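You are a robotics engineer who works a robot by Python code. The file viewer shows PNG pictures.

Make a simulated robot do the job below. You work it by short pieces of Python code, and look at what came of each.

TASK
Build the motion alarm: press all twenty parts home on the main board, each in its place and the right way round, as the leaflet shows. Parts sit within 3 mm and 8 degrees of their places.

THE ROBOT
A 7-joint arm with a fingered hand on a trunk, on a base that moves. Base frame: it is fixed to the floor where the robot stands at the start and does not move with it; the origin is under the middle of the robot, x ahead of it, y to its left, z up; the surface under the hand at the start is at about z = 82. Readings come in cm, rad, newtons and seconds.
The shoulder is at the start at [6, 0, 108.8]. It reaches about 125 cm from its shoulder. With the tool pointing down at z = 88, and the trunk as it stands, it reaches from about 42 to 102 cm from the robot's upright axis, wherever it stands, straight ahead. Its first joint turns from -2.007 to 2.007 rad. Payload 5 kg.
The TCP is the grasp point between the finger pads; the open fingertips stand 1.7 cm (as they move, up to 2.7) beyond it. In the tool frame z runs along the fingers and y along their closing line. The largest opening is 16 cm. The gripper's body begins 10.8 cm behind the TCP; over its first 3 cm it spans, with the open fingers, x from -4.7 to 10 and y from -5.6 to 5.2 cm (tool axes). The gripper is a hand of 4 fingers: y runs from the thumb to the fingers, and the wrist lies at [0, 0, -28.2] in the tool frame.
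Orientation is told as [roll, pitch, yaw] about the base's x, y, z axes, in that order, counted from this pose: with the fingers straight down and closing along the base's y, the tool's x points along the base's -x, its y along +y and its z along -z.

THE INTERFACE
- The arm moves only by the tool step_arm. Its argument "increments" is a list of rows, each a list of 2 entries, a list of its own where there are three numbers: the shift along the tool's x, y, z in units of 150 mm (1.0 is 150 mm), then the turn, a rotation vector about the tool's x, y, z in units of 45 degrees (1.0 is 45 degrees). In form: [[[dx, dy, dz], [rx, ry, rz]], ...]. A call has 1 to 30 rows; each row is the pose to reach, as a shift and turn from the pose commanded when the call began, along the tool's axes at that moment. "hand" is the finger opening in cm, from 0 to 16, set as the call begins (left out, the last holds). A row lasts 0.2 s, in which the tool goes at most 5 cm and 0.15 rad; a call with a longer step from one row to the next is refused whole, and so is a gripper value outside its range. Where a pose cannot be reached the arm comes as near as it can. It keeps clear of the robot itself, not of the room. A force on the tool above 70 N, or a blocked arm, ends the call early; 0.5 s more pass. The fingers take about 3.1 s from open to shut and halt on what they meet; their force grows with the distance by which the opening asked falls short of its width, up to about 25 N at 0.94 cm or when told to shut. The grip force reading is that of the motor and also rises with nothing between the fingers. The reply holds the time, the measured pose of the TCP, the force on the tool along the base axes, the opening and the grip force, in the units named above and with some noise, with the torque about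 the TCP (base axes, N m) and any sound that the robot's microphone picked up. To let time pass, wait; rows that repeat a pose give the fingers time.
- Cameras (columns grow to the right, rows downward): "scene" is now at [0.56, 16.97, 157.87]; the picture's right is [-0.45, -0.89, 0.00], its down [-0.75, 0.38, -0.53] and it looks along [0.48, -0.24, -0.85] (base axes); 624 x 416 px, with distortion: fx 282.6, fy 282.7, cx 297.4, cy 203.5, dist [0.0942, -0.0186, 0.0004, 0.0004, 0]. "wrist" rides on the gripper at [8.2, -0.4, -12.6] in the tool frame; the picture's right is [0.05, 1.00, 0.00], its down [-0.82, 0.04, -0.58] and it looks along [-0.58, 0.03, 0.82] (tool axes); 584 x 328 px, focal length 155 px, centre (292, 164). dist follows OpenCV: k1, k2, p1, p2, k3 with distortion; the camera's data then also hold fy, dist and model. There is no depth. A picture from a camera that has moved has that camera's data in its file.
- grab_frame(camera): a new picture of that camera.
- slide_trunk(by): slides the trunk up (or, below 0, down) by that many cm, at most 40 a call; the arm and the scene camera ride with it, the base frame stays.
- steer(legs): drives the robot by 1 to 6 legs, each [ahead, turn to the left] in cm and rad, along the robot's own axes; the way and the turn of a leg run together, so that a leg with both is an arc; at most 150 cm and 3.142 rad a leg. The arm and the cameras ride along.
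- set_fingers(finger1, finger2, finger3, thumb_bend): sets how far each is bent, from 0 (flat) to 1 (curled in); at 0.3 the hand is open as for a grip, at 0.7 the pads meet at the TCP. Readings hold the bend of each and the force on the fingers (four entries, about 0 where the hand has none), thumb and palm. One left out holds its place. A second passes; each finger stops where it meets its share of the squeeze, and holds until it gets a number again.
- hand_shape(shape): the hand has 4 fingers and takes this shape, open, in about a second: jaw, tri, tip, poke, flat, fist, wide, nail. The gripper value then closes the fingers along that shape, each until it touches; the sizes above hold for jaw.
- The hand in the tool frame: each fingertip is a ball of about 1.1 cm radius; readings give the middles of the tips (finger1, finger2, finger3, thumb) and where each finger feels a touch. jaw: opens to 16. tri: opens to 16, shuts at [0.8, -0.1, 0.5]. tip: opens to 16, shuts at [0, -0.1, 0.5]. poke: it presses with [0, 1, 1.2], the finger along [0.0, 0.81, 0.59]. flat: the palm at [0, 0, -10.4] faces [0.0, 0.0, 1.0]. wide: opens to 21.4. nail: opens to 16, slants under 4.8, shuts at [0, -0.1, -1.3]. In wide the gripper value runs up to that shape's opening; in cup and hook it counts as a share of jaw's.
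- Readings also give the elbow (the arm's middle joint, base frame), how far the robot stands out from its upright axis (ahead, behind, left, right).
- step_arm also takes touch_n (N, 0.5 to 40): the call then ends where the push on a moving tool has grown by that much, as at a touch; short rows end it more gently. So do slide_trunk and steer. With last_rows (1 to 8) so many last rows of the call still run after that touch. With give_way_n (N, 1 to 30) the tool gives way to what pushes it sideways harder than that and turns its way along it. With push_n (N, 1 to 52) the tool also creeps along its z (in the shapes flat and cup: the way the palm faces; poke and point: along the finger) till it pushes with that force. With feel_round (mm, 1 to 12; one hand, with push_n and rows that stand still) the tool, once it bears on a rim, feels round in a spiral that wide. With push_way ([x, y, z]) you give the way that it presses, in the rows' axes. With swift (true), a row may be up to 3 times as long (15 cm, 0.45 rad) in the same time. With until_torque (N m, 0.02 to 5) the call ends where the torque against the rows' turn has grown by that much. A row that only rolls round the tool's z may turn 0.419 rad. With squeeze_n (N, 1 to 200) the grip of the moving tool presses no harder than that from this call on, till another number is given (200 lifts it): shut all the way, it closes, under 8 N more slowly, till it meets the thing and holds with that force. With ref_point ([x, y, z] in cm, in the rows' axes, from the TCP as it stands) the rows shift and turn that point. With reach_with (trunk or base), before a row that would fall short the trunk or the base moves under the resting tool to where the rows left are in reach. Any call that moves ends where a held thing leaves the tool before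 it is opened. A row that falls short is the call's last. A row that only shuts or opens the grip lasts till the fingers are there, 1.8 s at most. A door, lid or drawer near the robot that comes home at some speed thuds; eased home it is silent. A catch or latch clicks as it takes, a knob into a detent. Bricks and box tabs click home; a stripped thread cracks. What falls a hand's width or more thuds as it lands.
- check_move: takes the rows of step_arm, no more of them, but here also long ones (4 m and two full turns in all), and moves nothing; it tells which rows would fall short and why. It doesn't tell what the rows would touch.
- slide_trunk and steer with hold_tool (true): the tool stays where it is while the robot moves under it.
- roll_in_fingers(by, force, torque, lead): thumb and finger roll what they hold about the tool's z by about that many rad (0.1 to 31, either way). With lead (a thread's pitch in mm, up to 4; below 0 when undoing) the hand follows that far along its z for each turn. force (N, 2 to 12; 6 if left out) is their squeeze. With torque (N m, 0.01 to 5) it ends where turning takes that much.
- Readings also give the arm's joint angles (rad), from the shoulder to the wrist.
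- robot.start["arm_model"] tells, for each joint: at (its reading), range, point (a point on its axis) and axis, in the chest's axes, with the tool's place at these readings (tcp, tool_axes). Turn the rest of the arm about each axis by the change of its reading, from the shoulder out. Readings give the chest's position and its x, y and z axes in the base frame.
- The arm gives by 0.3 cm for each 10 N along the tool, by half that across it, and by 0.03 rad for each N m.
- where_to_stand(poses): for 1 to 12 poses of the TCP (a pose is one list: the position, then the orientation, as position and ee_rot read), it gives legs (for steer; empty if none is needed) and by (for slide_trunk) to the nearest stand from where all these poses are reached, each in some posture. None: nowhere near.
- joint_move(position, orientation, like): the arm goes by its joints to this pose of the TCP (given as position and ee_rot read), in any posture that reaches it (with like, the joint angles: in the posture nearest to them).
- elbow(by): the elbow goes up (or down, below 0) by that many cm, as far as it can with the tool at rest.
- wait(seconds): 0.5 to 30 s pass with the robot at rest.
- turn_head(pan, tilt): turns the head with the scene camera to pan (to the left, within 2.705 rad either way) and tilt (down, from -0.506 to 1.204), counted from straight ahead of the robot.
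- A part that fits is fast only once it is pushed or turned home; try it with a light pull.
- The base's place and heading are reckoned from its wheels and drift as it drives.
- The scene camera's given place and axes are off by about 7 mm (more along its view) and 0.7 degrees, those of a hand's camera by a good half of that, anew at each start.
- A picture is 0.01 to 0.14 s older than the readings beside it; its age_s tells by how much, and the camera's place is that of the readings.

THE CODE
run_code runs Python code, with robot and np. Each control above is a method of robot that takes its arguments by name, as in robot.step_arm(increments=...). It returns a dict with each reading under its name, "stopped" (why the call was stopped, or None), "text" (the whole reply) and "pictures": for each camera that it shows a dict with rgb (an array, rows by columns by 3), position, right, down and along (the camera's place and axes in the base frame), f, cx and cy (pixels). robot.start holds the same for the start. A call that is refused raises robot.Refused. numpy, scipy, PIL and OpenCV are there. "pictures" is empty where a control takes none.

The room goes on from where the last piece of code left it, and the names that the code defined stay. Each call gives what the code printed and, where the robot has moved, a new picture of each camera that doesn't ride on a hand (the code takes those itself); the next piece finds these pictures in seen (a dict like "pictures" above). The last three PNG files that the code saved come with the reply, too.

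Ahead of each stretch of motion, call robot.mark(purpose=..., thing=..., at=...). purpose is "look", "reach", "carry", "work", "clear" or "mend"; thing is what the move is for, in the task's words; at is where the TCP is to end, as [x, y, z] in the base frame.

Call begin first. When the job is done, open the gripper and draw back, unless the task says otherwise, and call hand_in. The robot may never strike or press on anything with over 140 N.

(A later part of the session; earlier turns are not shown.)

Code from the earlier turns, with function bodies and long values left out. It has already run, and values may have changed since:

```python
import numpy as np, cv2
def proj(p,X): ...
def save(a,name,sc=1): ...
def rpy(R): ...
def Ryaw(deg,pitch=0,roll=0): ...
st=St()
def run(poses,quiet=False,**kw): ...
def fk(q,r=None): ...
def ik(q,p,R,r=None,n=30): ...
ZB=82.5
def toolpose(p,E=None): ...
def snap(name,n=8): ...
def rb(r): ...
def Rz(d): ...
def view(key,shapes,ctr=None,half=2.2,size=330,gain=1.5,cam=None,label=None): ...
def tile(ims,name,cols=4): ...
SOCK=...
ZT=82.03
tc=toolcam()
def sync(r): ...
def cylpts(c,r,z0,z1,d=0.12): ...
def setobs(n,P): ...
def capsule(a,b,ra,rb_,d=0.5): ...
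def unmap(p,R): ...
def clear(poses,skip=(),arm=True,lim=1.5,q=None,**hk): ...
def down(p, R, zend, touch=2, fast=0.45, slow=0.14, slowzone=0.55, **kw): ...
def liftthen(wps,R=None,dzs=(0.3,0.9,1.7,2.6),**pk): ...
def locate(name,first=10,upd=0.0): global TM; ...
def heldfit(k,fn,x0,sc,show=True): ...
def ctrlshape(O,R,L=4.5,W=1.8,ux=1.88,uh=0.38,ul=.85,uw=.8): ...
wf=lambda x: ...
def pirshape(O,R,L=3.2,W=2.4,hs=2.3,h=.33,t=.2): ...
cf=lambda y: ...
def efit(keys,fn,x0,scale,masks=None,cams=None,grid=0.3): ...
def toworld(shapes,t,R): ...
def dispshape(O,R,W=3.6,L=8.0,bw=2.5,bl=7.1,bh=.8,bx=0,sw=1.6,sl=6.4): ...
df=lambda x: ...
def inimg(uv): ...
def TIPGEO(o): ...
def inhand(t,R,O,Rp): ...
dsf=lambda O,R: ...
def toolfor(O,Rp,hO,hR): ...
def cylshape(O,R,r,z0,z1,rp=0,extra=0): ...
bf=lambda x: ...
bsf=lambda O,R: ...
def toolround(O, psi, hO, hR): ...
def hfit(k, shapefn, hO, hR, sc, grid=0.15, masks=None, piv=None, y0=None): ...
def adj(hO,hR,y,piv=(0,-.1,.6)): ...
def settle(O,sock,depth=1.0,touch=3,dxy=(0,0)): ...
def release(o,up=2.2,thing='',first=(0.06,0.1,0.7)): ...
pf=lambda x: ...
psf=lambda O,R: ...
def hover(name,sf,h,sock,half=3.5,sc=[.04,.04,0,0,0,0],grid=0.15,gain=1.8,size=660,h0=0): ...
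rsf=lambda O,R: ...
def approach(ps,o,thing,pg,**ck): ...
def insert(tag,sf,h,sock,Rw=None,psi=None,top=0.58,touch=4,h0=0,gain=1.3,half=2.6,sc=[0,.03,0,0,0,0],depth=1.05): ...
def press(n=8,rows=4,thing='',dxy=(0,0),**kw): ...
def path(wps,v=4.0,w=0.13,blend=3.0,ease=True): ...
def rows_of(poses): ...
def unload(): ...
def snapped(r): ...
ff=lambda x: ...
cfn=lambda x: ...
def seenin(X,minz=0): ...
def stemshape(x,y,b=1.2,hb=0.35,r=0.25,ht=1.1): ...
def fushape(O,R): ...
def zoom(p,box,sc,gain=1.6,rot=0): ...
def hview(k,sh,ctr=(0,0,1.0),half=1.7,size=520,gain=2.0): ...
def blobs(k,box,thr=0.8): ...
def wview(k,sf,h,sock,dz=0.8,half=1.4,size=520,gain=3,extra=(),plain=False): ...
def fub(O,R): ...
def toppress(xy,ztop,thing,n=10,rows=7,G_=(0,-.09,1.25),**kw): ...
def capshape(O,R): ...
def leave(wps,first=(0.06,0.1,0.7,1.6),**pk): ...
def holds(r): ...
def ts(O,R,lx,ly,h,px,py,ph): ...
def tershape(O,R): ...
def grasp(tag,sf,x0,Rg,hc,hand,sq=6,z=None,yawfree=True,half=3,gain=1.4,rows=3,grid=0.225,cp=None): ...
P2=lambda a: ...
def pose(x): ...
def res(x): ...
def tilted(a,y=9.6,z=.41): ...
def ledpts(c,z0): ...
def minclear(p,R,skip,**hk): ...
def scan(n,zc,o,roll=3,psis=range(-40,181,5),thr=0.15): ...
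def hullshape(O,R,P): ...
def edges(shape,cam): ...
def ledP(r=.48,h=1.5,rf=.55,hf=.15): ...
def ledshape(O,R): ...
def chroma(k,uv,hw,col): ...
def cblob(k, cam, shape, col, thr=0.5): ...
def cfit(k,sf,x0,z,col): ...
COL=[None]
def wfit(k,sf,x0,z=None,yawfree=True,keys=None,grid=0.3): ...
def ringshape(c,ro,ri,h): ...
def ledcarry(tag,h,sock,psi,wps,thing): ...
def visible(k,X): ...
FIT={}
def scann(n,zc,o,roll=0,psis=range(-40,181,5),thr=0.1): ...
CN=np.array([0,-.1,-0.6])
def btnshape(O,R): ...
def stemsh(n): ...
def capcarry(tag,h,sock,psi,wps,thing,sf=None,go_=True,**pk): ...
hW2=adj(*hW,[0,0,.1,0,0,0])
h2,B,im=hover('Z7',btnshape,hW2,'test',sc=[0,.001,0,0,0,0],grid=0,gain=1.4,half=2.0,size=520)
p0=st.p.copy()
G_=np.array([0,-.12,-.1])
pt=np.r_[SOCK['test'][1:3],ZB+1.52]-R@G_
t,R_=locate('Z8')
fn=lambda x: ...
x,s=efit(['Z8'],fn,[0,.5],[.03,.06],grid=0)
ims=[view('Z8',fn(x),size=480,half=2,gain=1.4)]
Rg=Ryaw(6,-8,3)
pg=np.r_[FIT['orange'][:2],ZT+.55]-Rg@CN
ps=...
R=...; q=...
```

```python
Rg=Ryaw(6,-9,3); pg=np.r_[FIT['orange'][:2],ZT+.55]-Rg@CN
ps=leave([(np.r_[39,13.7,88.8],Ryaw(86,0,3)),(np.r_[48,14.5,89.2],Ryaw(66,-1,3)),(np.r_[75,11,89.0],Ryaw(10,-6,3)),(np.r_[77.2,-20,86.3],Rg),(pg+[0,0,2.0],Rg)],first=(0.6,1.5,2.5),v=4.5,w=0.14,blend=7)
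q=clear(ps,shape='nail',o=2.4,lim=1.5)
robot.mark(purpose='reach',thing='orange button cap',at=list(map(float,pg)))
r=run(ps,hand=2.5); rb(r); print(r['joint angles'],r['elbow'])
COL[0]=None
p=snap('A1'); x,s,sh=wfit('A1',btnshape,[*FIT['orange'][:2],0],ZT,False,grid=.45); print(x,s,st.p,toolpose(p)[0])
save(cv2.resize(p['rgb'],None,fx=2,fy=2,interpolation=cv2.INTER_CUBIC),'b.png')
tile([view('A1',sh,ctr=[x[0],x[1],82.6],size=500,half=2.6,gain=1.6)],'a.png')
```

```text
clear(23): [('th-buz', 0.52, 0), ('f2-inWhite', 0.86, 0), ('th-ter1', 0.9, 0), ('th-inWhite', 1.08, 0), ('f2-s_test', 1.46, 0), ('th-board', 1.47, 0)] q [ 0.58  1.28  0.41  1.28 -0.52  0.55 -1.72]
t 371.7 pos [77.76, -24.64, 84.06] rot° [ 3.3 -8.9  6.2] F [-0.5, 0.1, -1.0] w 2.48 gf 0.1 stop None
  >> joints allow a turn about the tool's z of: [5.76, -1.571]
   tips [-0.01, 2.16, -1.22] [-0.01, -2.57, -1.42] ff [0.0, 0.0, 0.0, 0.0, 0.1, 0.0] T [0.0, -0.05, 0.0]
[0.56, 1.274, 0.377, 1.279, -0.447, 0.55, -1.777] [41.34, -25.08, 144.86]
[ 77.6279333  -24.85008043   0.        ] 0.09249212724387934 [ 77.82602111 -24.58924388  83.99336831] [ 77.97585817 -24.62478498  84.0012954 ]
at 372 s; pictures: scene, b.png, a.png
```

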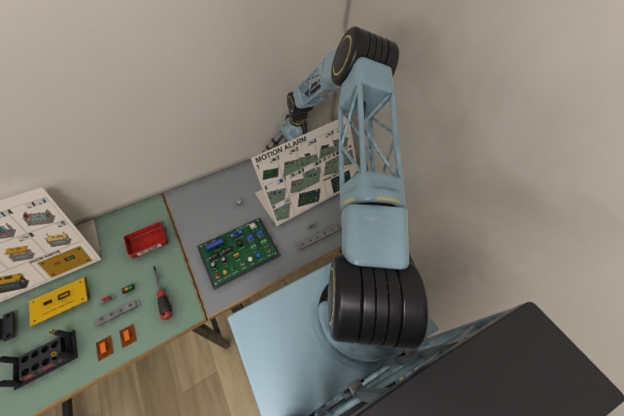

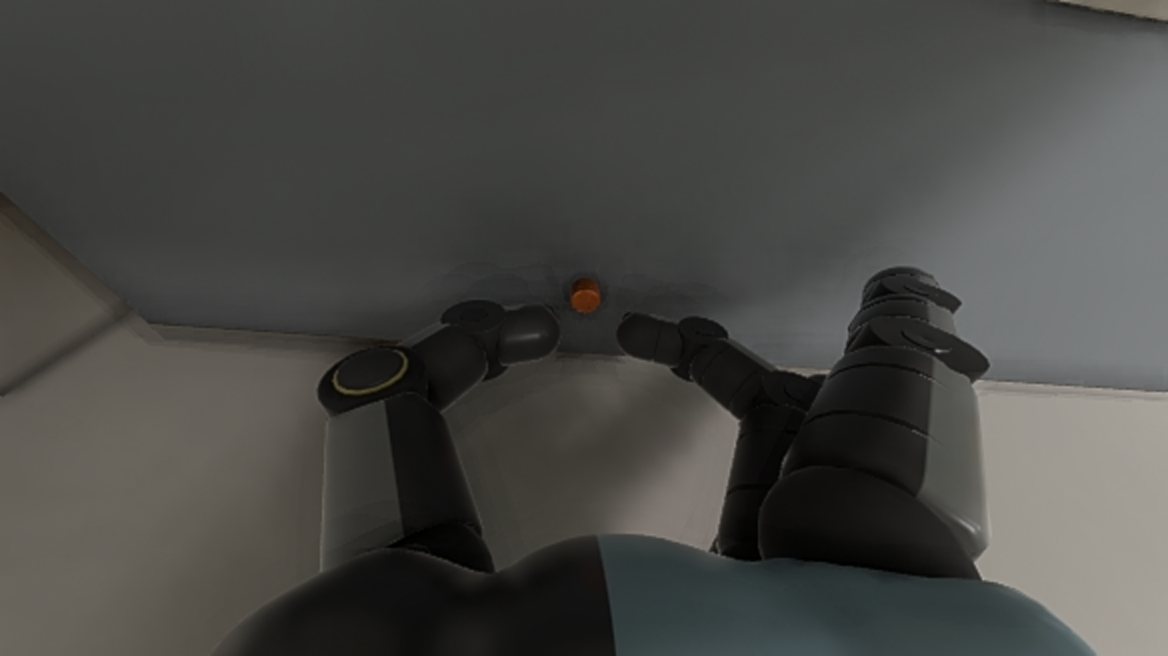

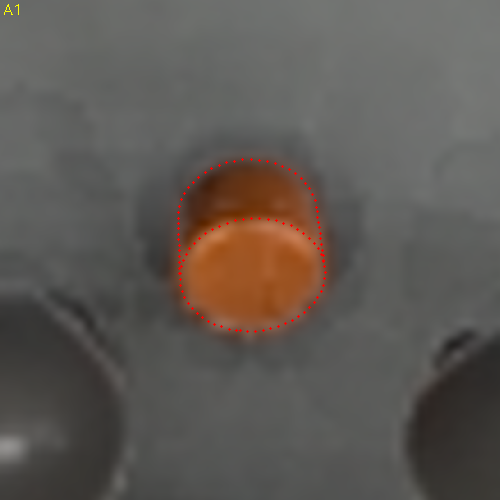

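```python
hO_,ims,r=grasp('A',btnshape,x,Rg,1.24,0,sq=5,z=ZT,yawfree=False,half=2.2,gain=1.8,cp=(0,-.15,-1.28),rows=3,grid=0.15)
print(r['fingertips'])
tile(ims,'a.png')
setobs('orange',None)
WP=[(np.r_[77.0,-20,86.6],None),(np.r_[75,11.5,88.9],Ryaw(10,-9,3)),(np.r_[37.8,16.4,89.0],'p')]
ps=capcarry('A',hO_,'arm',55,WP,'orange button cap',go_=False,v=4.3,blend=6)
pp,Rp=toolround(np.r_[SOCK['arm'][1:3],ZB+.42],55,*hO_); print(np.degrees(rpy(Rp)))
for psi in(50,55,60):
    pp,Rp=toolround(np.r_[SOCK['arm'][1:3],ZB+.42],psi,*hO_); clear([(pp,Rp)],shape='nail',o=1.0,side=.28,lim=.9,arm=False)
print([np.round(p,1) for p,_ in ps[-5:]])
```

```text
t 372.7 pos [77.85, -24.67, 82.07] rot° [ 3.  -9.3  5.7] F [0.7, -0.5, -0.4] w 2.48 gf 0.1 stop None
  >> joints allow a turn about the tool's z of: [5.76, -1.571]
   err [-0.07  0.02 -0.01] 0.087
t 374.6 pos [77.72, -24.52, 82.21] rot° [ 3.4 -9.3  5.6] F [-0.7, 1.3, 3.7] w 0.89 gf 5.1 stop None
  >> mean force: [-0.09, 0.53, 1.96]
  >> touch: [[3.16, 11.14, 0.44], [0.06, 0.56, -0.8], -, [-0.08, -0.95, -0.88]]
  >> joints allow a turn about the tool's z of: [5.76, -1.571]
   tips [0.0, 1.33, -1.26] [-0.02, -1.91, -1.36] ff [2.7, 3.3, 0.0, 0.0, 3.1, 0.0] T [0.3, 0.12, -0.04]
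   part [ 77.84 -24.66   0.  ] in hand [ 0.11 -0.2   0.13] 0.039
[[2.95, 11.02, -0.44], [0.0, 1.33, -1.26], [-3.05, 10.73, -0.08], [-0.02, -1.91, -1.36]]
clear(20): [('f1-table', 0.46, 0), ('f1-capB', 1.22, 15), ('th-fuse', 1.34, 19), ('th-inWhite', 1.36, 19), ('f3-backwall', 1.36, 0), ('f3-table', 1.43, 0), ('th-s_arm', 1.48, 19), ('palm-backwall', 1.54, 0)] q [-0.42  0.96 -0.08  2.41 -0.57 -0.38 -1.62]
[ 3.39712941 -9.32213976 55.        ]
clear(1): [('th-inWhite', 0.38, 0), ('th-s_arm', 0.41, 0), ('th-ter1', 0.47, 0), ('f2-s_arm', 0.55, 0), ('f1-table', 0.57, 0), ('th-board', 0.61, 0), ('f2-board', 0.77, 0), ('th-s_test', 0.88, 0)] q 
clear(1): [('th-s_arm', 0.41, 0), ('f2-s_arm', 0.55, 0), ('th-inWhite', 0.55, 0), ('f1-table', 0.57, 0), ('th-board', 0.61, 0), ('th-ter1', 0.73, 0), ('th-fuse', 0.75, 0), ('f2-board', 0.77, 0)] q 
clear(1): [('th-s_arm', 0.41, 0), ('th-fuse', 0.47, 0), ('f2-s_arm', 0.55, 0), ('f1-table', 0.57, 0), ('th-board', 0.61, 0), ('th-inWhite', 0.7, 0), ('f2-board', 0.77, 0), ('th-s_fuse', 0.88, 0)] q 
[array([47.8, 15.1, 89. ]), array([43.5, 15.6, 89. ]), array([39.3, 16.2, 88.6]), array([36.5, 16.7, 87. ]), array([35.7, 16.8, 85.7])]
at 375 s; pictures: scene, a.png
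```

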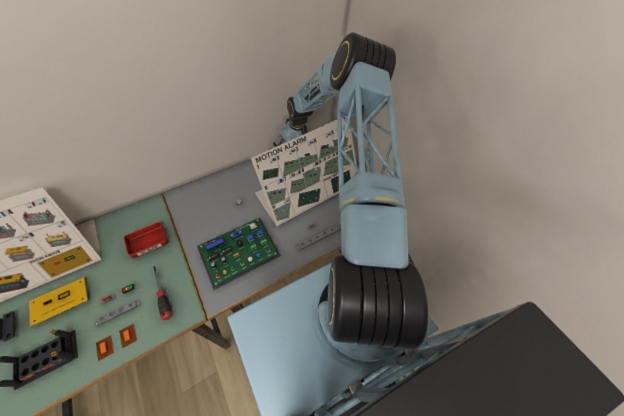

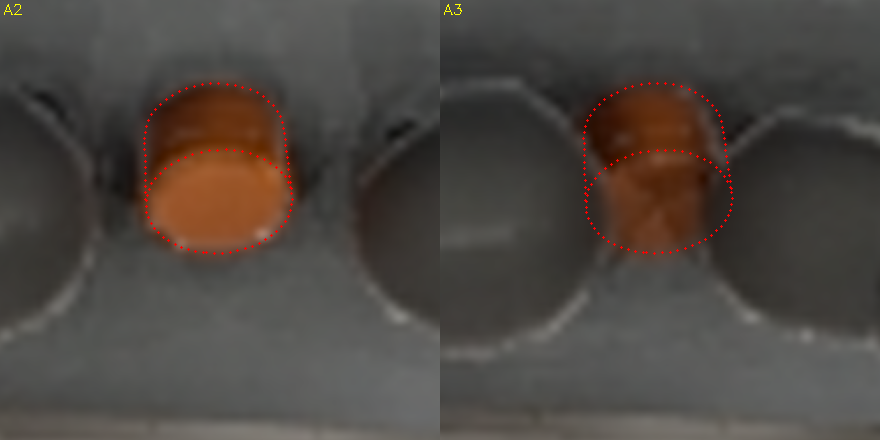

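```python
R=st.R.copy(); p0=st.p.copy()
robot.mark(purpose='carry',thing='orange button cap',at=list(map(float,pp)))
r=run([(p0+[0,0,d],R) for d in(.1,.35,.65)]); rb(r)
p=snap('A3b'); c=hO_[0]-[0,0,.5]
tile([hview(k,s_,ctr=c,half=1.6,gain=2.2) for k,s_ in(('A3',btnshape(*hO_)),('A3b',btnshape(*hO_)),('A3b',[]))],'a.png')
```

```text
t 375.7 pos [77.46, -24.49, 82.77] rot° [ 3.3 -9.3  5.6] F [0.6, 0.5, 0.7] w 0.69 gf 4.9 stop None
  >> touch: [[3.19, 10.3, 0.86], [0.03, 0.63, -0.36], -, [-0.23, -0.78, -0.56]]
  >> joints allow a turn about the tool's z of: [5.76, -1.571]
   tips [0.0, 1.33, -1.26] [0.05, -1.8, -1.34] ff [1.7, 3.9, 0.0, 0.1, 3.7, 0.0] T [0.18, 0.04, -0.04]
at 376 s; pictures: scene, a.png
```

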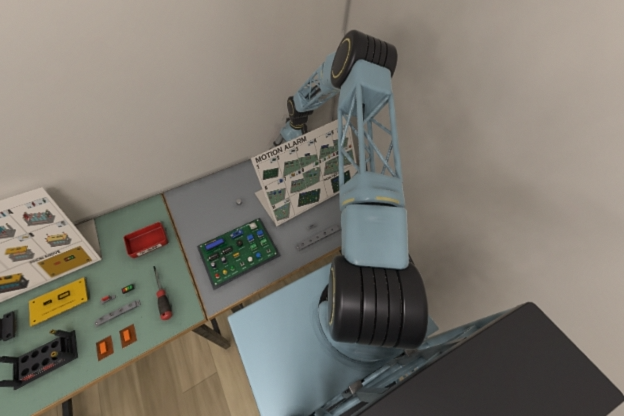

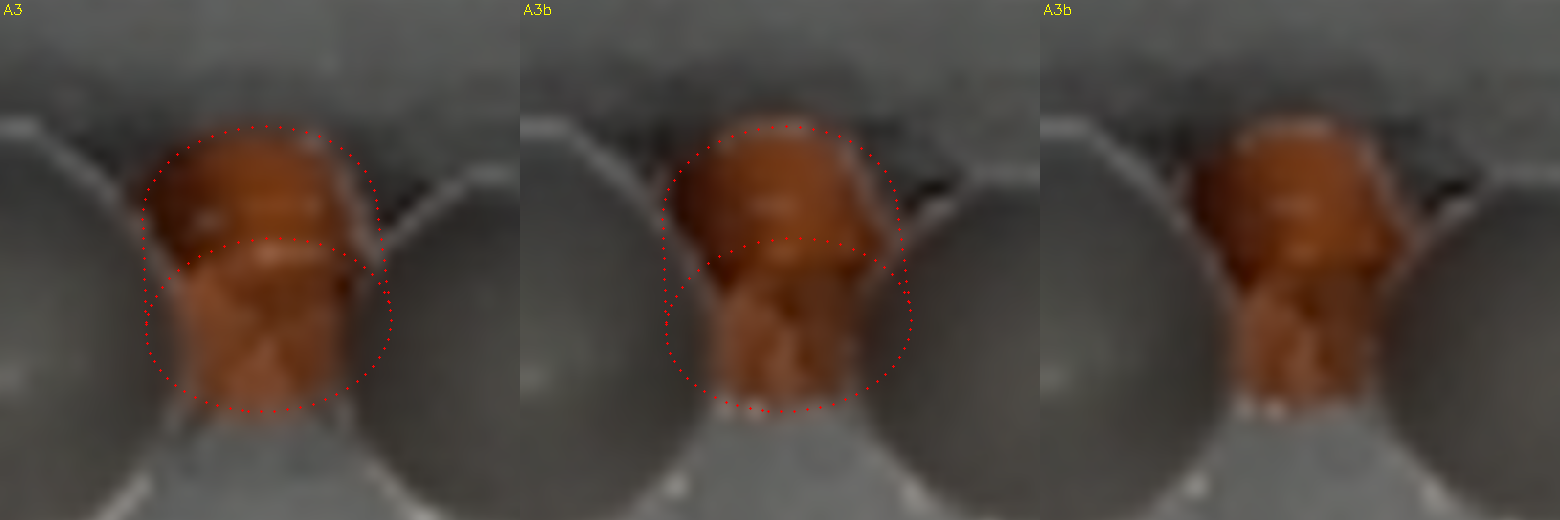

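```python
hO2=adj(*hO_,[0,-.04,.12,0,0,0])
pp,Rp=toolround(np.r_[SOCK['arm'][1:3],ZB+1.03+0.9],55,*hO2)
ps=liftthen([(np.r_[76.8,-20,86.6],st.R),(np.r_[74.5,11.5,88.9],Ryaw(10,-9,3)),(np.r_[37.8,16.4,89.2],Rp),(pp,Rp)],dzs=(0.5,1.3),v=4.0,blend=6)
clear(ps[1:],shape='nail',o=.8,side=.28,lim=2.5)
r=run(ps); rb(r)
tag='A'; sock='arm'; h=hO2; sf=btnshape
snap(tag+'4'); t,R=locate(tag+'4'); st.p,st.R=t,R
print(np.round(t+R@h[0]-np.r_[SOCK[sock][1:3],ZB],2)); c=h[0]-[0,0,.5]
tile([view(tag+'4',stemsh(sock)+toworld(sf(*h),t,R),ctr=np.r_[SOCK[sock][1:3],ZB+1.2],size=520,half=2.2,gain=1.4),hview(tag+'3b',sf(*h),ctr=c,half=1.7,gain=2),hview(tag+'4',sf(*h),ctr=c,half=1.7,gain=1.6),hview(tag+'4',[],ctr=c,half=1.7,gain=1.6)],'a.png',2)
```

```text
clear(22): [('f1-table', 0.51, 0), ('f3-backwall', 1.36, 0), ('th-fuse', 1.45, 21), ('th-inWhite', 1.45, 21), ('f3-table', 1.48, 0), ('th-s_arm', 1.52, 21), ('palm-backwall', 1.54, 0), ('f2-s_arm', 1.7, 21), ('f1-capB', 1.81, 17), ('th-ter1', 1.85, 21), ('th-s_test', 2.05, 21), ('f2-inG', 2.1, 21), ('th-table', 2.15, 0), ('f1-disp', 2.2, 15), ('wrist-backwall', 2.24, 0), ('th-board', 2.25, 21), ('f2-table', 2.29, 0), ('th-s_fuse', 2.33, 21), ('f1-inG', 2.39, 17), ('f2-board', 2.4, 21), ('th-buz', 2.43, 21), ('f3-capA', 2.45, 18)] q [-0.41  0.96 -0.08  2.41 -0.56 -0.38 -1.62]
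t 380.8 pos [35.3, 16.76, 85.35] rot° [ 3.  -8.8 55.2] F [0.2, 0.2, 0.1] w 0.69 gf 4.7 stop None
  >> touch: [-, [-0.01, 0.47, -0.26], -, [-0.15, -0.9, -0.53]]
  >> joints allow a turn about the tool's z of: [6.283, -2.443]
   tips [-0.04, 1.22, -1.3] [0.05, -1.8, -1.34] ff [0.0, 5.6, 0.1, 0.0, 4.8, 0.1] T [-0.02, 0.01, 0.01]
A4 n 4 res 0.15 E [-0.    0.14  0.08] [-0.0004  0.0007 -0.0002] tcp [35.43 16.84 85.31] [ 2.96 -8.71 55.2 ]
[-0.21 -0.    1.42]
at 381 s; pictures: scene, a.png
```

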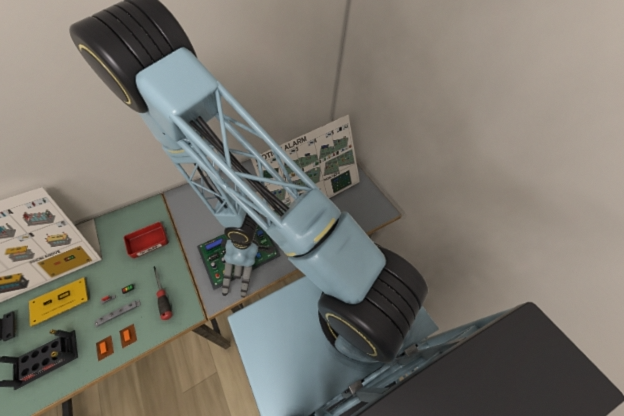

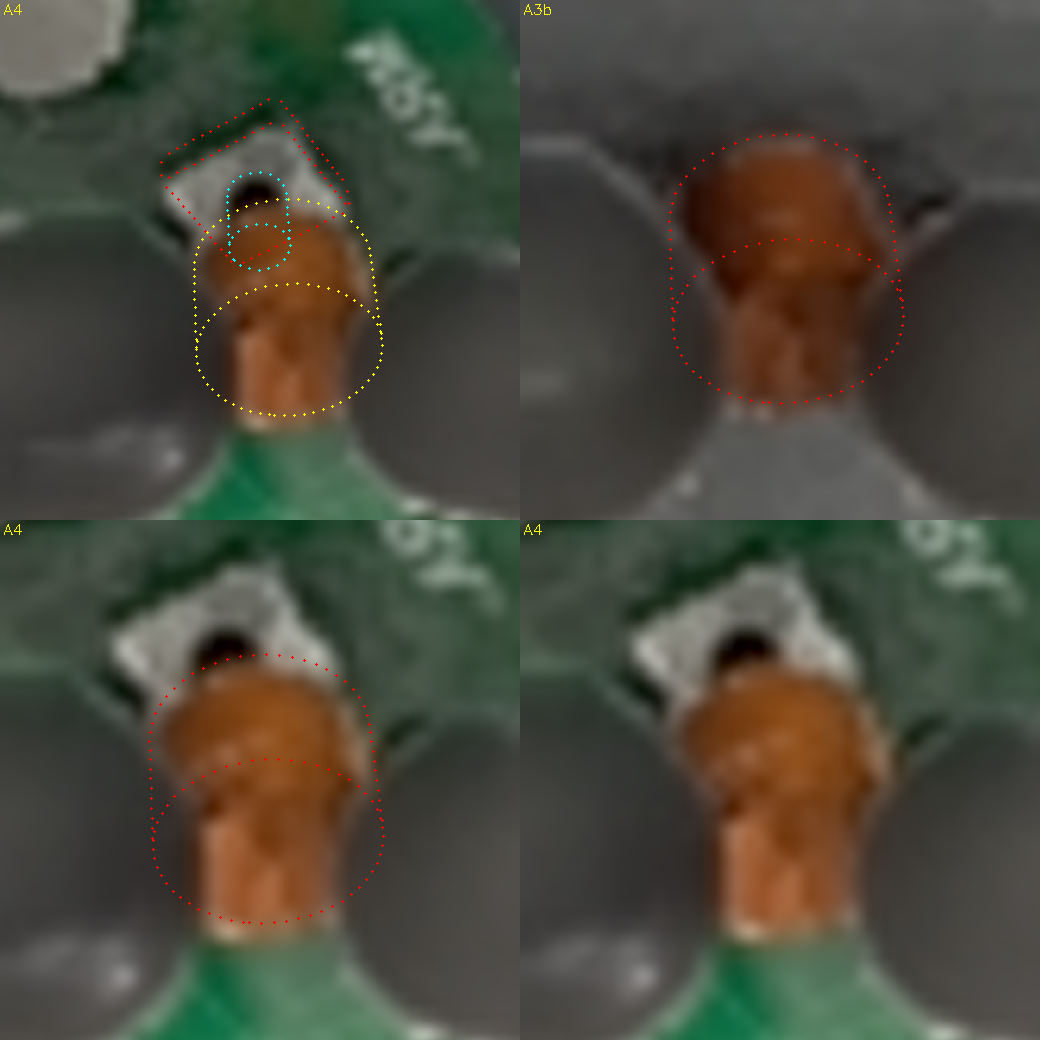

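```python
def btn2(O,R): return [('cyl',O,R,0.72,0,0.93),('circ',O,R,0.64,1.0)]
piv=np.array([0,-.2,-.35])
cands=[adj(*hO2,[dx,0,dz,0,a,0],piv=piv) for a,dx,dz in((5,-.1,0),(10,-.13,0),(14,-.15,0))]
for h in cands: print(np.round(h[0],2),np.round(h[1][:,2],2))
def hv2(k,sh,ctr,half=1.3,size=390):
    a=hview(k,[],ctr=ctr,half=half,size=size,gain=1.5).astype(np.float32); g=a[...,0]; g=np.clip((g-60)*2.0,0,255); b=np.ascontiguousarray(np.dstack([g,g,g]).astype(np.uint8))
    uv=proj(tc,np.array(ctr))[0]; Z=(np.array(ctr)-tc['position'])@tc['along']; hh=half*tc['f']/Z; sc=size/(2*hh)
    for i,s in enumerate(sh):
        for q in (proj(tc,edges(s,tc)[0])-uv+hh)*sc: cv2.circle(b,(int(round(q[0])),int(round(q[1]))),1,[(255,0,0),(0,255,255)][i%2],-1)
    return b
c=hO2[0]-[0,0,.5]
tile([hv2('A3',btn2(*hO_),c),hv2('A3',[],c),hv2('A3b',[],c),hv2('A4',[],c),hv2('A4',btn2(*hO2),c)]+[hv2('A4',btn2(*h),c) for h in cands],'a.png',4)
```

```text
[ 0.06 -0.24  0.24] [-0.25  0.06 -0.97]
[ 0.08 -0.24  0.22] [-0.33  0.06 -0.94]
[ 0.1  -0.24  0.21] [-0.4   0.06 -0.92]
at 381 s; pictures: a.png
```

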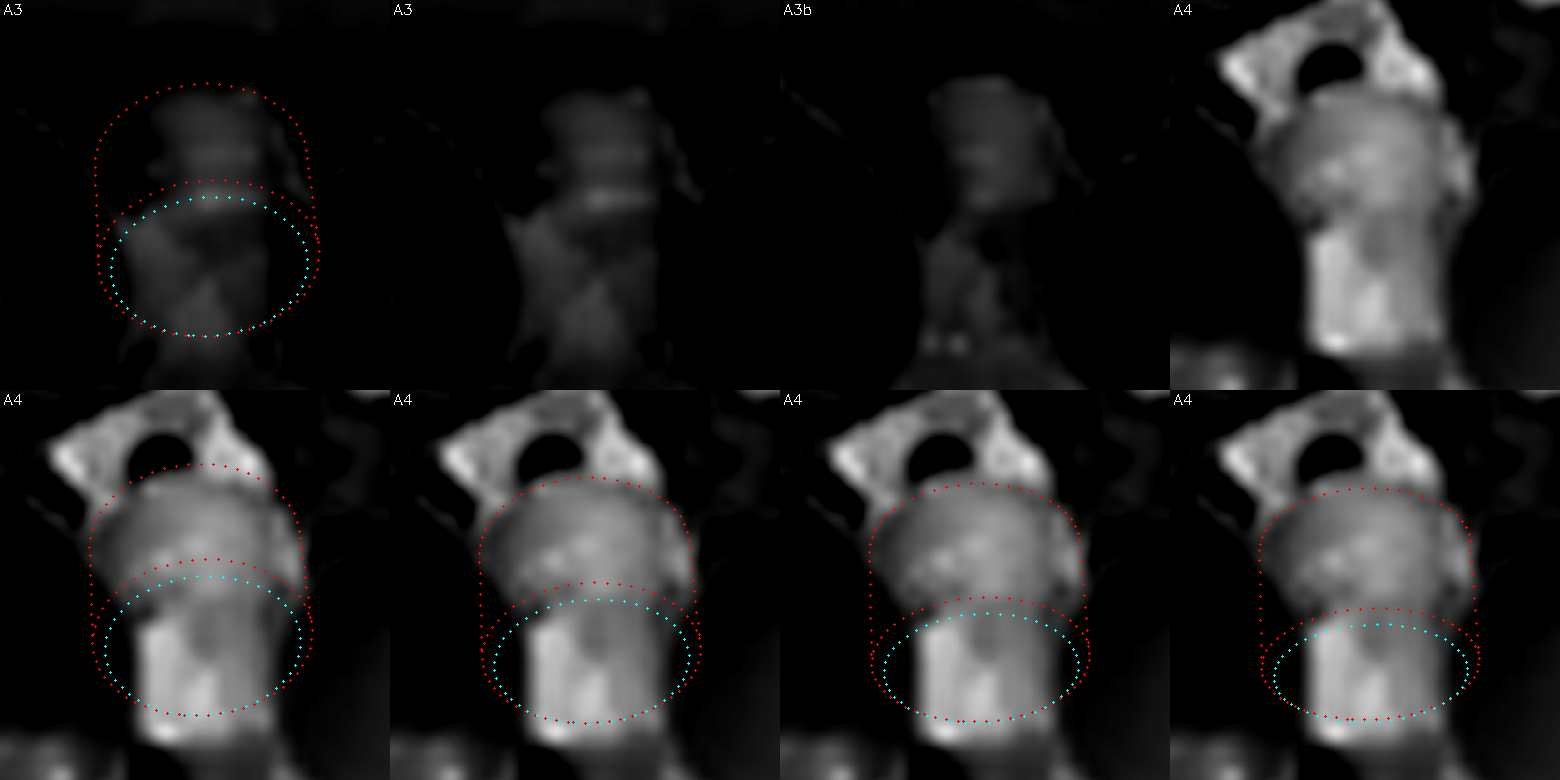

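```python
hO3=adj(*hO2,[-.13,0,.04,0,6,0],piv=piv)
pp,Rp=toolround(np.r_[SOCK['arm'][1:3],ZB+.42],55,*hO3); print(pp,np.degrees(rpy(Rp))); clear([(pp,Rp)],shape='nail',o=.8,side=.28,lim=.9)
r,B,ims=insert('A',btnshape,hO3,'arm',psi=55,top=1.03,h0=0,touch=3.5,gain=1.4,sc=[0,.001,0,0,0,0],depth=0.95,half=2)
tile(ims,'a.png')
```

```text
[35.58237089 16.7573195  84.32310874] [  3.475727   -15.31137234  55.        ]
clear(1): [('th-inWhite', 0.34, 0), ('th-s_arm', 0.39, 0), ('f1-table', 0.4, 0), ('f2-s_arm', 0.57, 0), ('th-ter1', 0.59, 0), ('th-board', 0.72, 0), ('f2-board', 0.87, 0)] q [-0.39  1.02 -0.1   2.43 -0.55 -0.57 -1.69]
A5 n 3 res 0.14 E [-0.08  0.02  0.15] [0.0007 0.0002 0.0001] tcp [35.48 16.66 85.2 ] [  3.63 -15.37  54.97]
A5 held corr [0. 0. 0. 0. 0. 0.] 0.054
   foot [35.68 16.57 84.91] [ 0.2 -0.  49.7] err [-0.1  -0.09] over board 1.29
t 384.4 pos [35.65, 16.85, 84.52] rot° [  3.7 -15.4  54.9] F [-0.9, -1.6, 0.9] w 0.75 gf 4.7 stop stopped in row 7: the force on the tool changed by as much as was asked; the commanded pose now lies on the row's line, as far along as the tool got
  >> touch: [-, [-0.05, 0.5, -0.42], -, [-0.1, -0.88, -0.62]]
  >> joints allow a turn about the tool's z of: [5.585, -2.443]
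  >> stopped in row 7: the force on the tool changed by as much as was asked; the commanded pose now lies on the row's line, as far along as the tool got
   tips [-0.04, 1.22, -1.3] [0.05, -1.8, -1.34] ff [0.1, 7.1, 0.1, 0.0, 5.3, 0.0] T [-0.04, 0.03, -0.01]
A6 n 4 res 0.15 E [-0.19  0.07 -0.01] [-0.0005  0.0001 -0.0011] tcp [35.55 16.82 84.45] [  3.59 -15.37  54.93]
A6 held corr [0. 0. 0. 0. 0. 0.] 0.045
   foot [35.76 16.73 84.17] [ 0.1 -0.  49.7] err [-0.03  0.07] over board 0.55
at 384 s; pictures: scene, a.png
```

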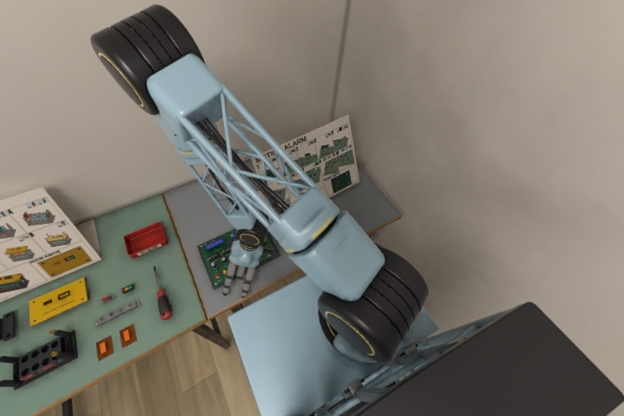

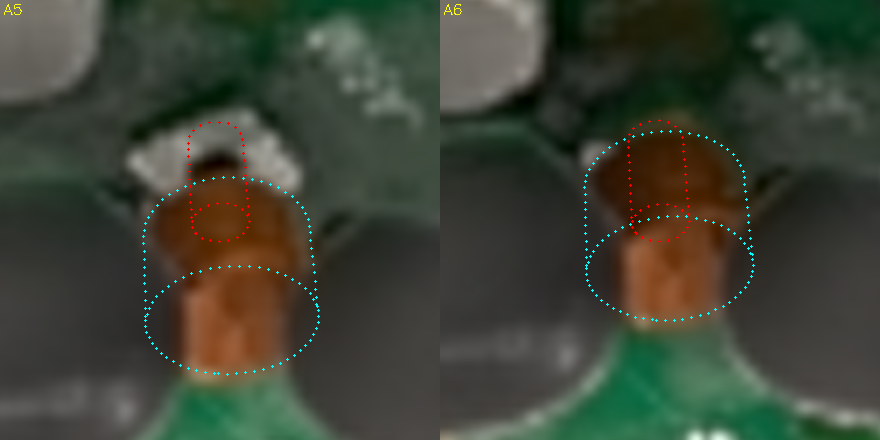

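```python
r=press(10,rows=5,thing='orange button cap',dxy=(-0.03,-0.07))
h2,B,im=hover('A7',btnshape,hO3,'arm',sc=[0,.001,0,0,0,0],grid=0,gain=1.6,half=2.0,size=520)
tile([im],'a.png')
```

```text
t 385.6 pos [35.59, 16.82, 84.05] rot° [  3.6 -15.4  54.9] F [-0.3, 1.0, 8.4] w 0.87 gf 5.1 stop None
  >> mean force: [0.12, 0.83, 5.87]
  >> touch: [-, [0.05, 0.48, -0.63], -, [-0.16, -0.94, -1.05]]
  >> joints allow a turn about the tool's z of: [5.585, -2.443]
  >> heard: snap
   tips [0.03, 1.21, -1.32] [0.05, -1.8, -1.34] ff [0.1, 8.8, 0.1, 0.0, 6.6, 0.0] T [-0.03, 0.02, 0.0]
A7 n 3 res 0.16 E [-0.17  0.02  0.15] [ 0.0004 -0.0001  0.    ] tcp [35.53 16.8  84.14] [  3.59 -15.42  54.95]
A7 held corr [0. 0. 0. 0. 0. 0.] 0.035
   foot [35.74 16.7  83.85] [ 0.1 -0.1 49.7] err [-0.05  0.04] over board 0.24
at 386 s; pictures: scene, a.png
```

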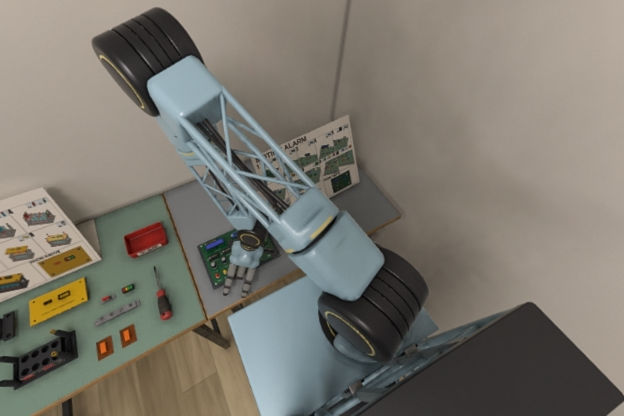

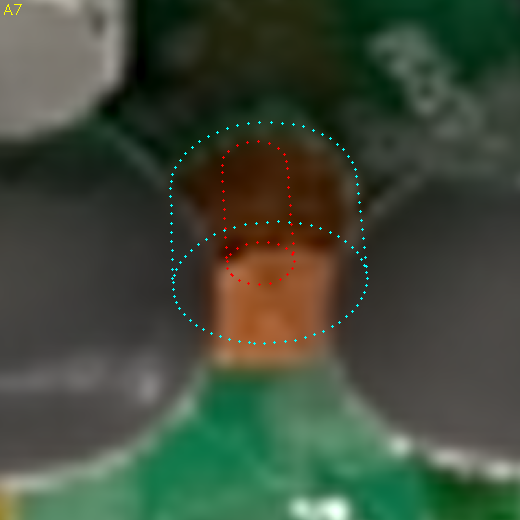

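```python
setobs('inOrange',cylpts(SOCK['arm'][1:3],.74,ZB+.4,ZB+1.42))
scann('delay',ZB+.4+.3,2.9,roll=2,thr=0.1)
for psi in(35,45,55):
    Rg=Ryaw(psi,0,2); pg=np.r_[FIT['knob'][:2],ZT+1.55]-Rg@np.array([0,-.15,-1.28]); clear([(pg,Rg)],shape='nail',o=3.2,lim=2.5)
print(pg)
```

```text
delay 2 45:0.38(th-ter2) 50:0.13(th-ter2)
clear(1): [('th-table', 0.33, 0), ('th-knob', 0.48, 0), ('f2-table', 0.49, 0), ('wrist-leaflet', 0.5, 0), ('f2-knob', 0.67, 0), ('f1-board', 0.88, 0), ('f1-bbase', 0.9, 0), ('f1-table', 0.98, 0), ('f3-table', 0.98, 0), ('fore-leaflet', 1.32, 0), ('cam-leaflet', 1.72, 0), ('f1-ctrl', 2.42, 0)] q [ 0.15  1.13  0.34  1.76 -0.78  0.41 -1.44]
clear(1): [('f1-board', -0.35, 0), ('th-table', 0.33, 0), ('th-knob', 0.48, 0), ('f2-table', 0.49, 0), ('f1-bbase', 0.52, 0), ('wrist-leaflet', 0.62, 0), ('f2-knob', 0.67, 0), ('f1-table', 0.98, 0), ('f3-table', 0.98, 0), ('f1-ctrl', 1.05, 0), ('f1-s_ctrl', 1.13, 0), ('fore-leaflet', 1.4, 0), ('cam-leaflet', 2.12, 0)] q [ 0.16  1.14  0.36  1.75 -0.81  0.42 -1.59]
clear(1): [('f1-board', -0.6, 0), ('f1-ctrl', 0.01, 0), ('f1-s_ctrl', 0.09, 0), ('th-table', 0.33, 0), ('th-knob', 0.48, 0), ('f2-table', 0.49, 0), ('f1-bbase', 0.51, 0), ('f2-knob', 0.67, 0), ('wrist-leaflet', 0.74, 0), ('f1-table', 0.98, 0), ('f3-table', 0.98, 0), ('fore-leaflet', 1.5, 0), ('f3-bbase', 1.7, 0), ('f3-board', 1.97, 0)] q [ 0.17  1.14  0.37  1.75 -0.83  0.44 -1.76]
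[61.88804546  8.11422293 82.30601467]
at 386 s; pictures: none, as the robot has not moved
```

```python
CK=np.array([0,-.15,-1.28])
Rg=Ryaw(25,4,0.5); pg=np.r_[FIT['knob'][:2],ZT+1.55]-Rg@CK; print(pg)
sync(st.r); unload()
ps=leave([(np.r_[39,16.4,88.9],Ryaw(53,-12,3)),(np.r_[59.5,12.5,88.6],Rg),(pg+[0,0,2.3],Rg)],first=(0.25,0.42,1.0,2.0,3.0),v=4.0,w=0.13,blend=3.5)
q=clear(ps,shape='nail',o=2.6,lim=2.5); clear([(pg,Rg)],shape='nail',o=3.1,q=q,lim=3)
clear(ps[:3],shape='nail',o=3.1,lim=1)
for psi in(42,44,46,48): clear([(np.r_[SOCK['delay'][1:3],ZB+.4+1.55]-Ryaw(psi,4,.5)@CK,Ryaw(psi,4,.5))],shape='nail',o=2.6,side=.28,lim=1.0,arm=False,skip=('s_delay','board'))
print(robot.check_move(increments=rows_of([ps[8],ps[-1],(pg,Rg)]))['text'])
```

```text
[61.89848826  8.11098602 82.30447243]
clear(14): [('th-ter1', 0.03, 0), ('th-board', 0.33, 0), ('th-inWhite', 0.44, 0), ('f2-board', 0.59, 0), ('f2-inOrange', 0.61, 0), ('th-inOrange', 0.62, 0), ('th-s_ter1', 0.74, 0), ('th-s_test', 0.75, 0), ('th-s_arm', 0.89, 0), ('th-fuse', 0.9, 0), ('th-rel1', 0.91, 0), ('f2-s_arm', 1.01, 0), ('th-s_fuse', 1.01, 0), ('th-buz', 1.23, 0), ('th-bbase', 1.44, 0), ('th-knob', 1.54, 13), ('f2-knob', 1.59, 13), ('f2-bbase', 1.7, 0), ('f2-inG', 1.7, 0), ('f2-s_ledG', 1.75, 0), ('th-s_rel1', 1.91, 0), ('th-table', 1.91, 0), ('th-s_buz', 1.92, 0), ('cam-leaflet', 2.09, 13), ('f1-table', 2.12, 0), ('f2-table', 2.17, 0)] q [ 0.04  1.08  0.24  1.74 -0.53  0.46 -1.45]
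clear(1): [('f2-table', 0.41, 0), ('th-table', 0.41, 0), ('th-knob', 0.43, 0), ('f3-table', 0.44, 0), ('f2-knob', 0.62, 0), ('f1-table', 0.86, 0), ('th-plate', 1.95, 0), ('f1-bbase', 2.11, 0), ('wrist-leaflet', 2.23, 0), ('f1-board', 2.5, 0), ('cam-leaflet', 2.69, 0), ('fore-leaflet', 2.99, 0)] q [ 0.03  1.12  0.22  1.72 -0.53  0.44 -1.44]
clear(3): [('th-ter1', -0.06, 0), ('th-board', 0.31, 0), ('th-inWhite', 0.53, 0), ('f2-board', 0.6, 0), ('th-s_ter1', 0.63, 0), ('th-rel1', 0.79, 0), ('th-s_test', 0.83, 0), ('f2-inOrange', 0.86, 0), ('th-inOrange', 0.87, 0), ('th-fuse', 0.89, 0), ('th-s_fuse', 0.98, 0)] q [-0.38  1.01 -0.09  2.43 -0.56 -0.56 -1.69]
clear(1): [('f3-bbase', 0.08, 0), ('f3-table', 0.47, 0), ('th-ter2', 0.52, 0), ('f1-table', 0.89, 0), ('f2-inBlue', 0.9, 0), ('th-s_ter2', 0.96, 0)] q 
clear(1): [('f3-bbase', 0.21, 0), ('th-ter2', 0.43, 0), ('f3-table', 0.47, 0), ('f1-table', 0.89, 0), ('th-s_ter2', 0.9, 0), ('f2-inBlue', 0.99, 0)] q 
clear(1): [('th-ter2', 0.33, 0), ('f3-bbase', 0.39, 0), ('f3-table', 0.47, 0), ('th-s_ter2', 0.83, 0), ('f1-table', 0.89, 0)] q 
clear(1): [('th-ter2', 0.24, 0), ('f3-table', 0.47, 0), ('f3-bbase', 0.61, 0), ('th-s_ter2', 0.77, 0), ('f1-table', 0.89, 0)] q 
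every row is in reach
fingertips at the last pose, as now bent (base frame): [[54.7, 15.9, 82.6], [61.3, 9.1, 83.8], [60.0, 18.8, 82.3], [62.5, 6.4, 83.9]]
at 386 s; pictures: scene
```

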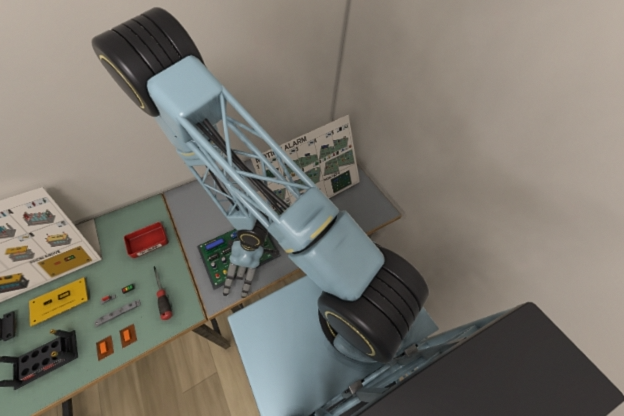

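```python
ps=leave([(np.r_[39,16.4,88.9],Ryaw(53,-12,3)),(np.r_[59.5,12.5,88.6],Rg),(pg+[0,0,2.3],Rg)],first=(0.28,0.65,1.4,2.3,3.2),v=4.0,w=0.13,blend=3.5)
robot.mark(purpose='reach',thing='knob',at=list(map(float,pg)))
r=run(ps,hand=3.2); rb(r); print(r['elbow'])
def knobshape(O,R): return [('cyl',O,R,1.05,0,1.54)]
p=snap('KN1'); x,s,sh=wfit('KN1',knobshape,[*FIT['knob'][:2],0],ZT,False,grid=.45); print(x,s,st.p,toolpose(p)[0])
tile([view('KN1',sh,ctr=[x[0],x[1],82.8],size=500,half=3,gain=1.3)],'a.png')
```

```text
t 388.9 pos [61.92, 7.98, 84.73] rot° [ 0.6  3.8 24.7] F [-0.9, -0.4, -0.6] w 3.18 gf 0.1 stop None
  >> joints allow a turn about the tool's z of: [5.76, -1.92]
   tips [0.0, 2.65, -1.19] [0.01, -2.84, -1.36] ff [0.0, 0.0, 0.1, 0.0, 0.0, 0.0] T [0.03, -0.03, -0.01]
[44.96, -0.55, 154.46]
[62.05223055  7.91659252  0.        ] 0.15027988490186486 [61.89848826  8.11098602 84.60447243] [62.03053733  7.97811306 84.66858816]
at 389 s; pictures: scene, a.png
```

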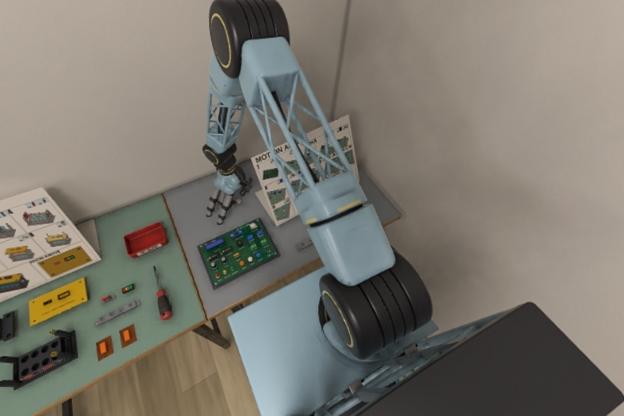

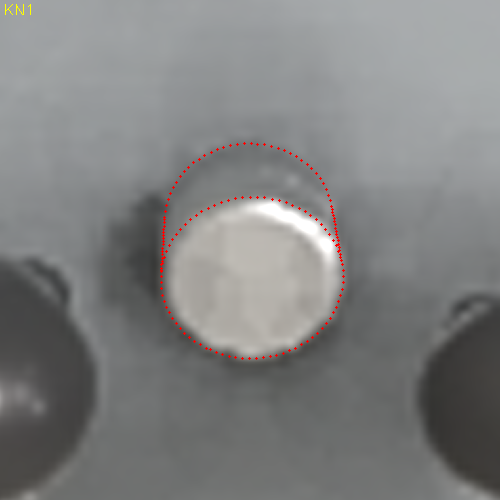

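```python
hK,ims,r=grasp('KN',knobshape,x,Rg,1.48,0.6,sq=7,z=ZT,yawfree=False,half=2.6,gain=1.3,cp=CK,rows=3,grid=0.15)
tile(ims,'b.png')
setobs('knob',None)
WP=[(np.r_[59.5,10.5,88.3],None),(np.r_[50,10.2,88.9],Ryaw(32,4,.5)),(np.r_[37.6,6.8,88.8],'p')]
ps=capcarry('KN',hK,'delay',45,WP,'knob',sf=knobshape,go_=False,v=4,blend=3)
clear(ps[3:],shape='nail',o=1.7,side=.28,lim=3)
print([np.round(p,1) for p,_ in ps[-5:]])
```

```text
t 390.0 pos [61.68, 7.92, 82.55] rot° [ 0.3  4.1 24.7] F [0.3, 0.1, -0.1] w 3.18 gf 0.0 stop None
  >> joints allow a turn about the tool's z of: [5.76, -1.92]
   err [ 0.18  0.09 -0.22] 0.171
t 391.1 pos [61.68, 8.15, 82.25] rot° [ 0.4  4.1 24.8] F [0.7, 0.1, 0.1] w 1.82 gf 6.9 stop None
  >> mean force: [0.07, -0.2, 0.3]
  >> touch: [-, [-0.04, 0.9, -1.32], -, [0.01, -1.25, -1.31]]
  >> joints allow a turn about the tool's z of: [5.76, -1.92]
   tips [-0.03, 1.83, -1.27] [0.05, -2.14, -1.54] ff [0.0, 4.5, 0.0, 0.0, 4.4, 0.0] T [0.01, -0.01, 0.0]
   part [62.11  8.11  0.  ] in hand [-0.23 -0.1   0.16] 0.12
clear(10): [('f3-table', 0.27, 0), ('f1-table', 0.7, 0), ('f3-board', 1.07, 9), ('th-ter2', 1.28, 9), ('th-leaflet', 1.29, 5), ('f2-s_delay', 1.58, 9), ('f3-bbase', 1.58, 9)] q [-0.35  0.95 -0.15  2.38 -0.64 -0.15 -1.47]
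clear(10): [('f3-table', 0.27, 0), ('f1-table', 0.7, 0), ('f3-board', 1.07, 9), ('th-leaflet', 1.18, 5), ('th-ter2', 1.25, 9), ('f3-bbase', 1.58, 9), ('f3-fuse', 1.61, 6), ('f2-s_delay', 1.78, 9), ('th-s_delay', 1.79, 9), ('f3-disp', 1.8, 4), ('f3-inOrange', 1.89, 7), ('f2-inBlue', 1.9, 9), ('th-s_ter2', 2.17, 9), ('f1-buz', 2.19, 4), ('f2-table', 2.21, 0), ('th-table', 2.22, 0), ('cam-leaflet', 2.23, 0), ('f2-board', 2.24, 9), ('th-board', 2.25, 9), ('f3-s_arm', 2.38, 7), ('f3-inWhite', 2.41, 7), ('f1-fuse', 2.43, 5), ('f1-ctrl', 2.46, 3), ('f1-inWhite', 2.5, 6), ('f2-s_stop', 2.51, 9), ('f3-chip2', 2.76, 5), ('wrist-leaflet', 2.77, 0), ('f1-disp', 2.79, 3), ('f3-buz', 2.82, 5), ('f3-s_fuse', 2.85, 6), ('f3-s_test', 2.93, 8), ('f1-s_test', 2.98, 6), ('f3-s_dispR', 2.98, 4)] q [-0.35  0.95 -0.15  2.38 -0.64 -0.15 -1.47]
[array([46.5,  9.2, 88.9]), array([42.6,  8.2, 88.8]), array([38.8,  7.1, 88.6]), array([36.5,  6.4, 86.9]), array([35.7,  6.2, 85.7])]
at 391 s; pictures: scene, b.png
```

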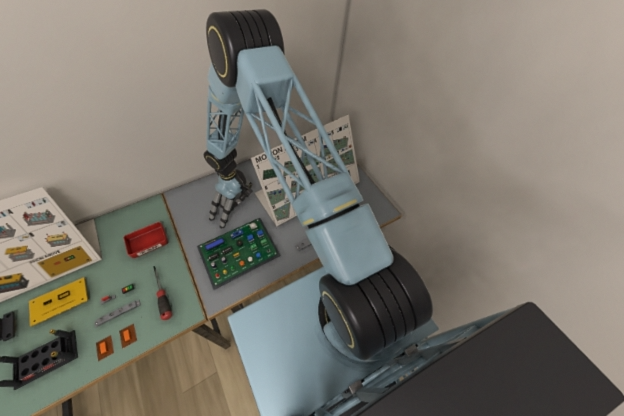

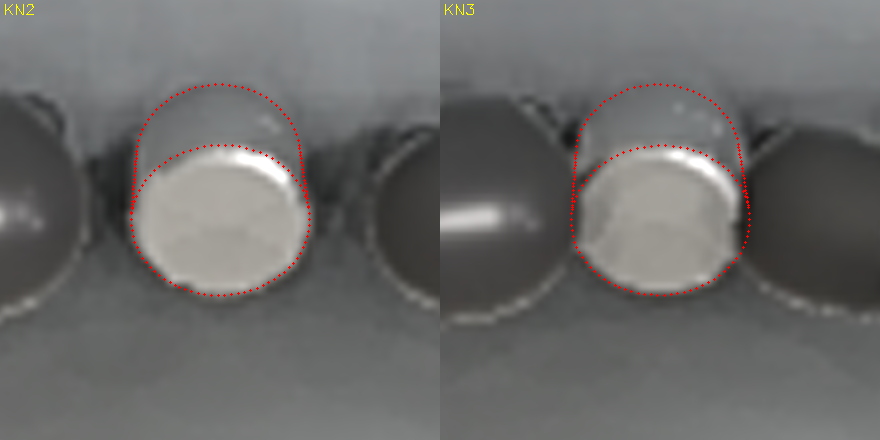

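```python
WP=[(np.r_[59.5,11,88.3],None),(np.r_[47,11.5,88.9],Ryaw(34,4,.5)),(np.r_[37.3,7.2,88.8],'p')]
capcarry('KN',hK,'delay',46,WP,'knob',sf=knobshape,v=4,blend=3)
```

```text
clear(11): [('f3-table', 0.27, 0), ('f1-table', 0.7, 0), ('f3-board', 1.18, 10), ('th-ter2', 1.25, 10), ('f2-s_delay', 1.58, 10)] q [-0.35  0.95 -0.15  2.38 -0.65 -0.15 -1.47]
t 394.3 pos [35.52, 6.13, 86.01] rot° [ 0.2  4.4 45.9] F [0.2, -0.3, -0.2] w 1.68 gf 7.2 stop None
  >> touch: [-, [0.01, 0.94, -1.27], -, [0.01, -1.12, -1.32]]
  >> joints allow a turn about the tool's z of: [6.283, -2.443]
   tips [-0.01, 1.86, -1.16] [0.02, -2.14, -1.35] ff [0.0, 5.3, 0.0, 0.0, 5.4, 0.0] T [0.01, -0.03, -0.04]
KN4 n 11 res 0.24 E [-0.05 -0.01  0.07] [ 0.0032 -0.0009 -0.0005] tcp [35.63  6.06 86.04] [ 0.32  4.23 45.97]
[-0.12 -0.11  2.25]
at 394 s; pictures: scene, a.png
```

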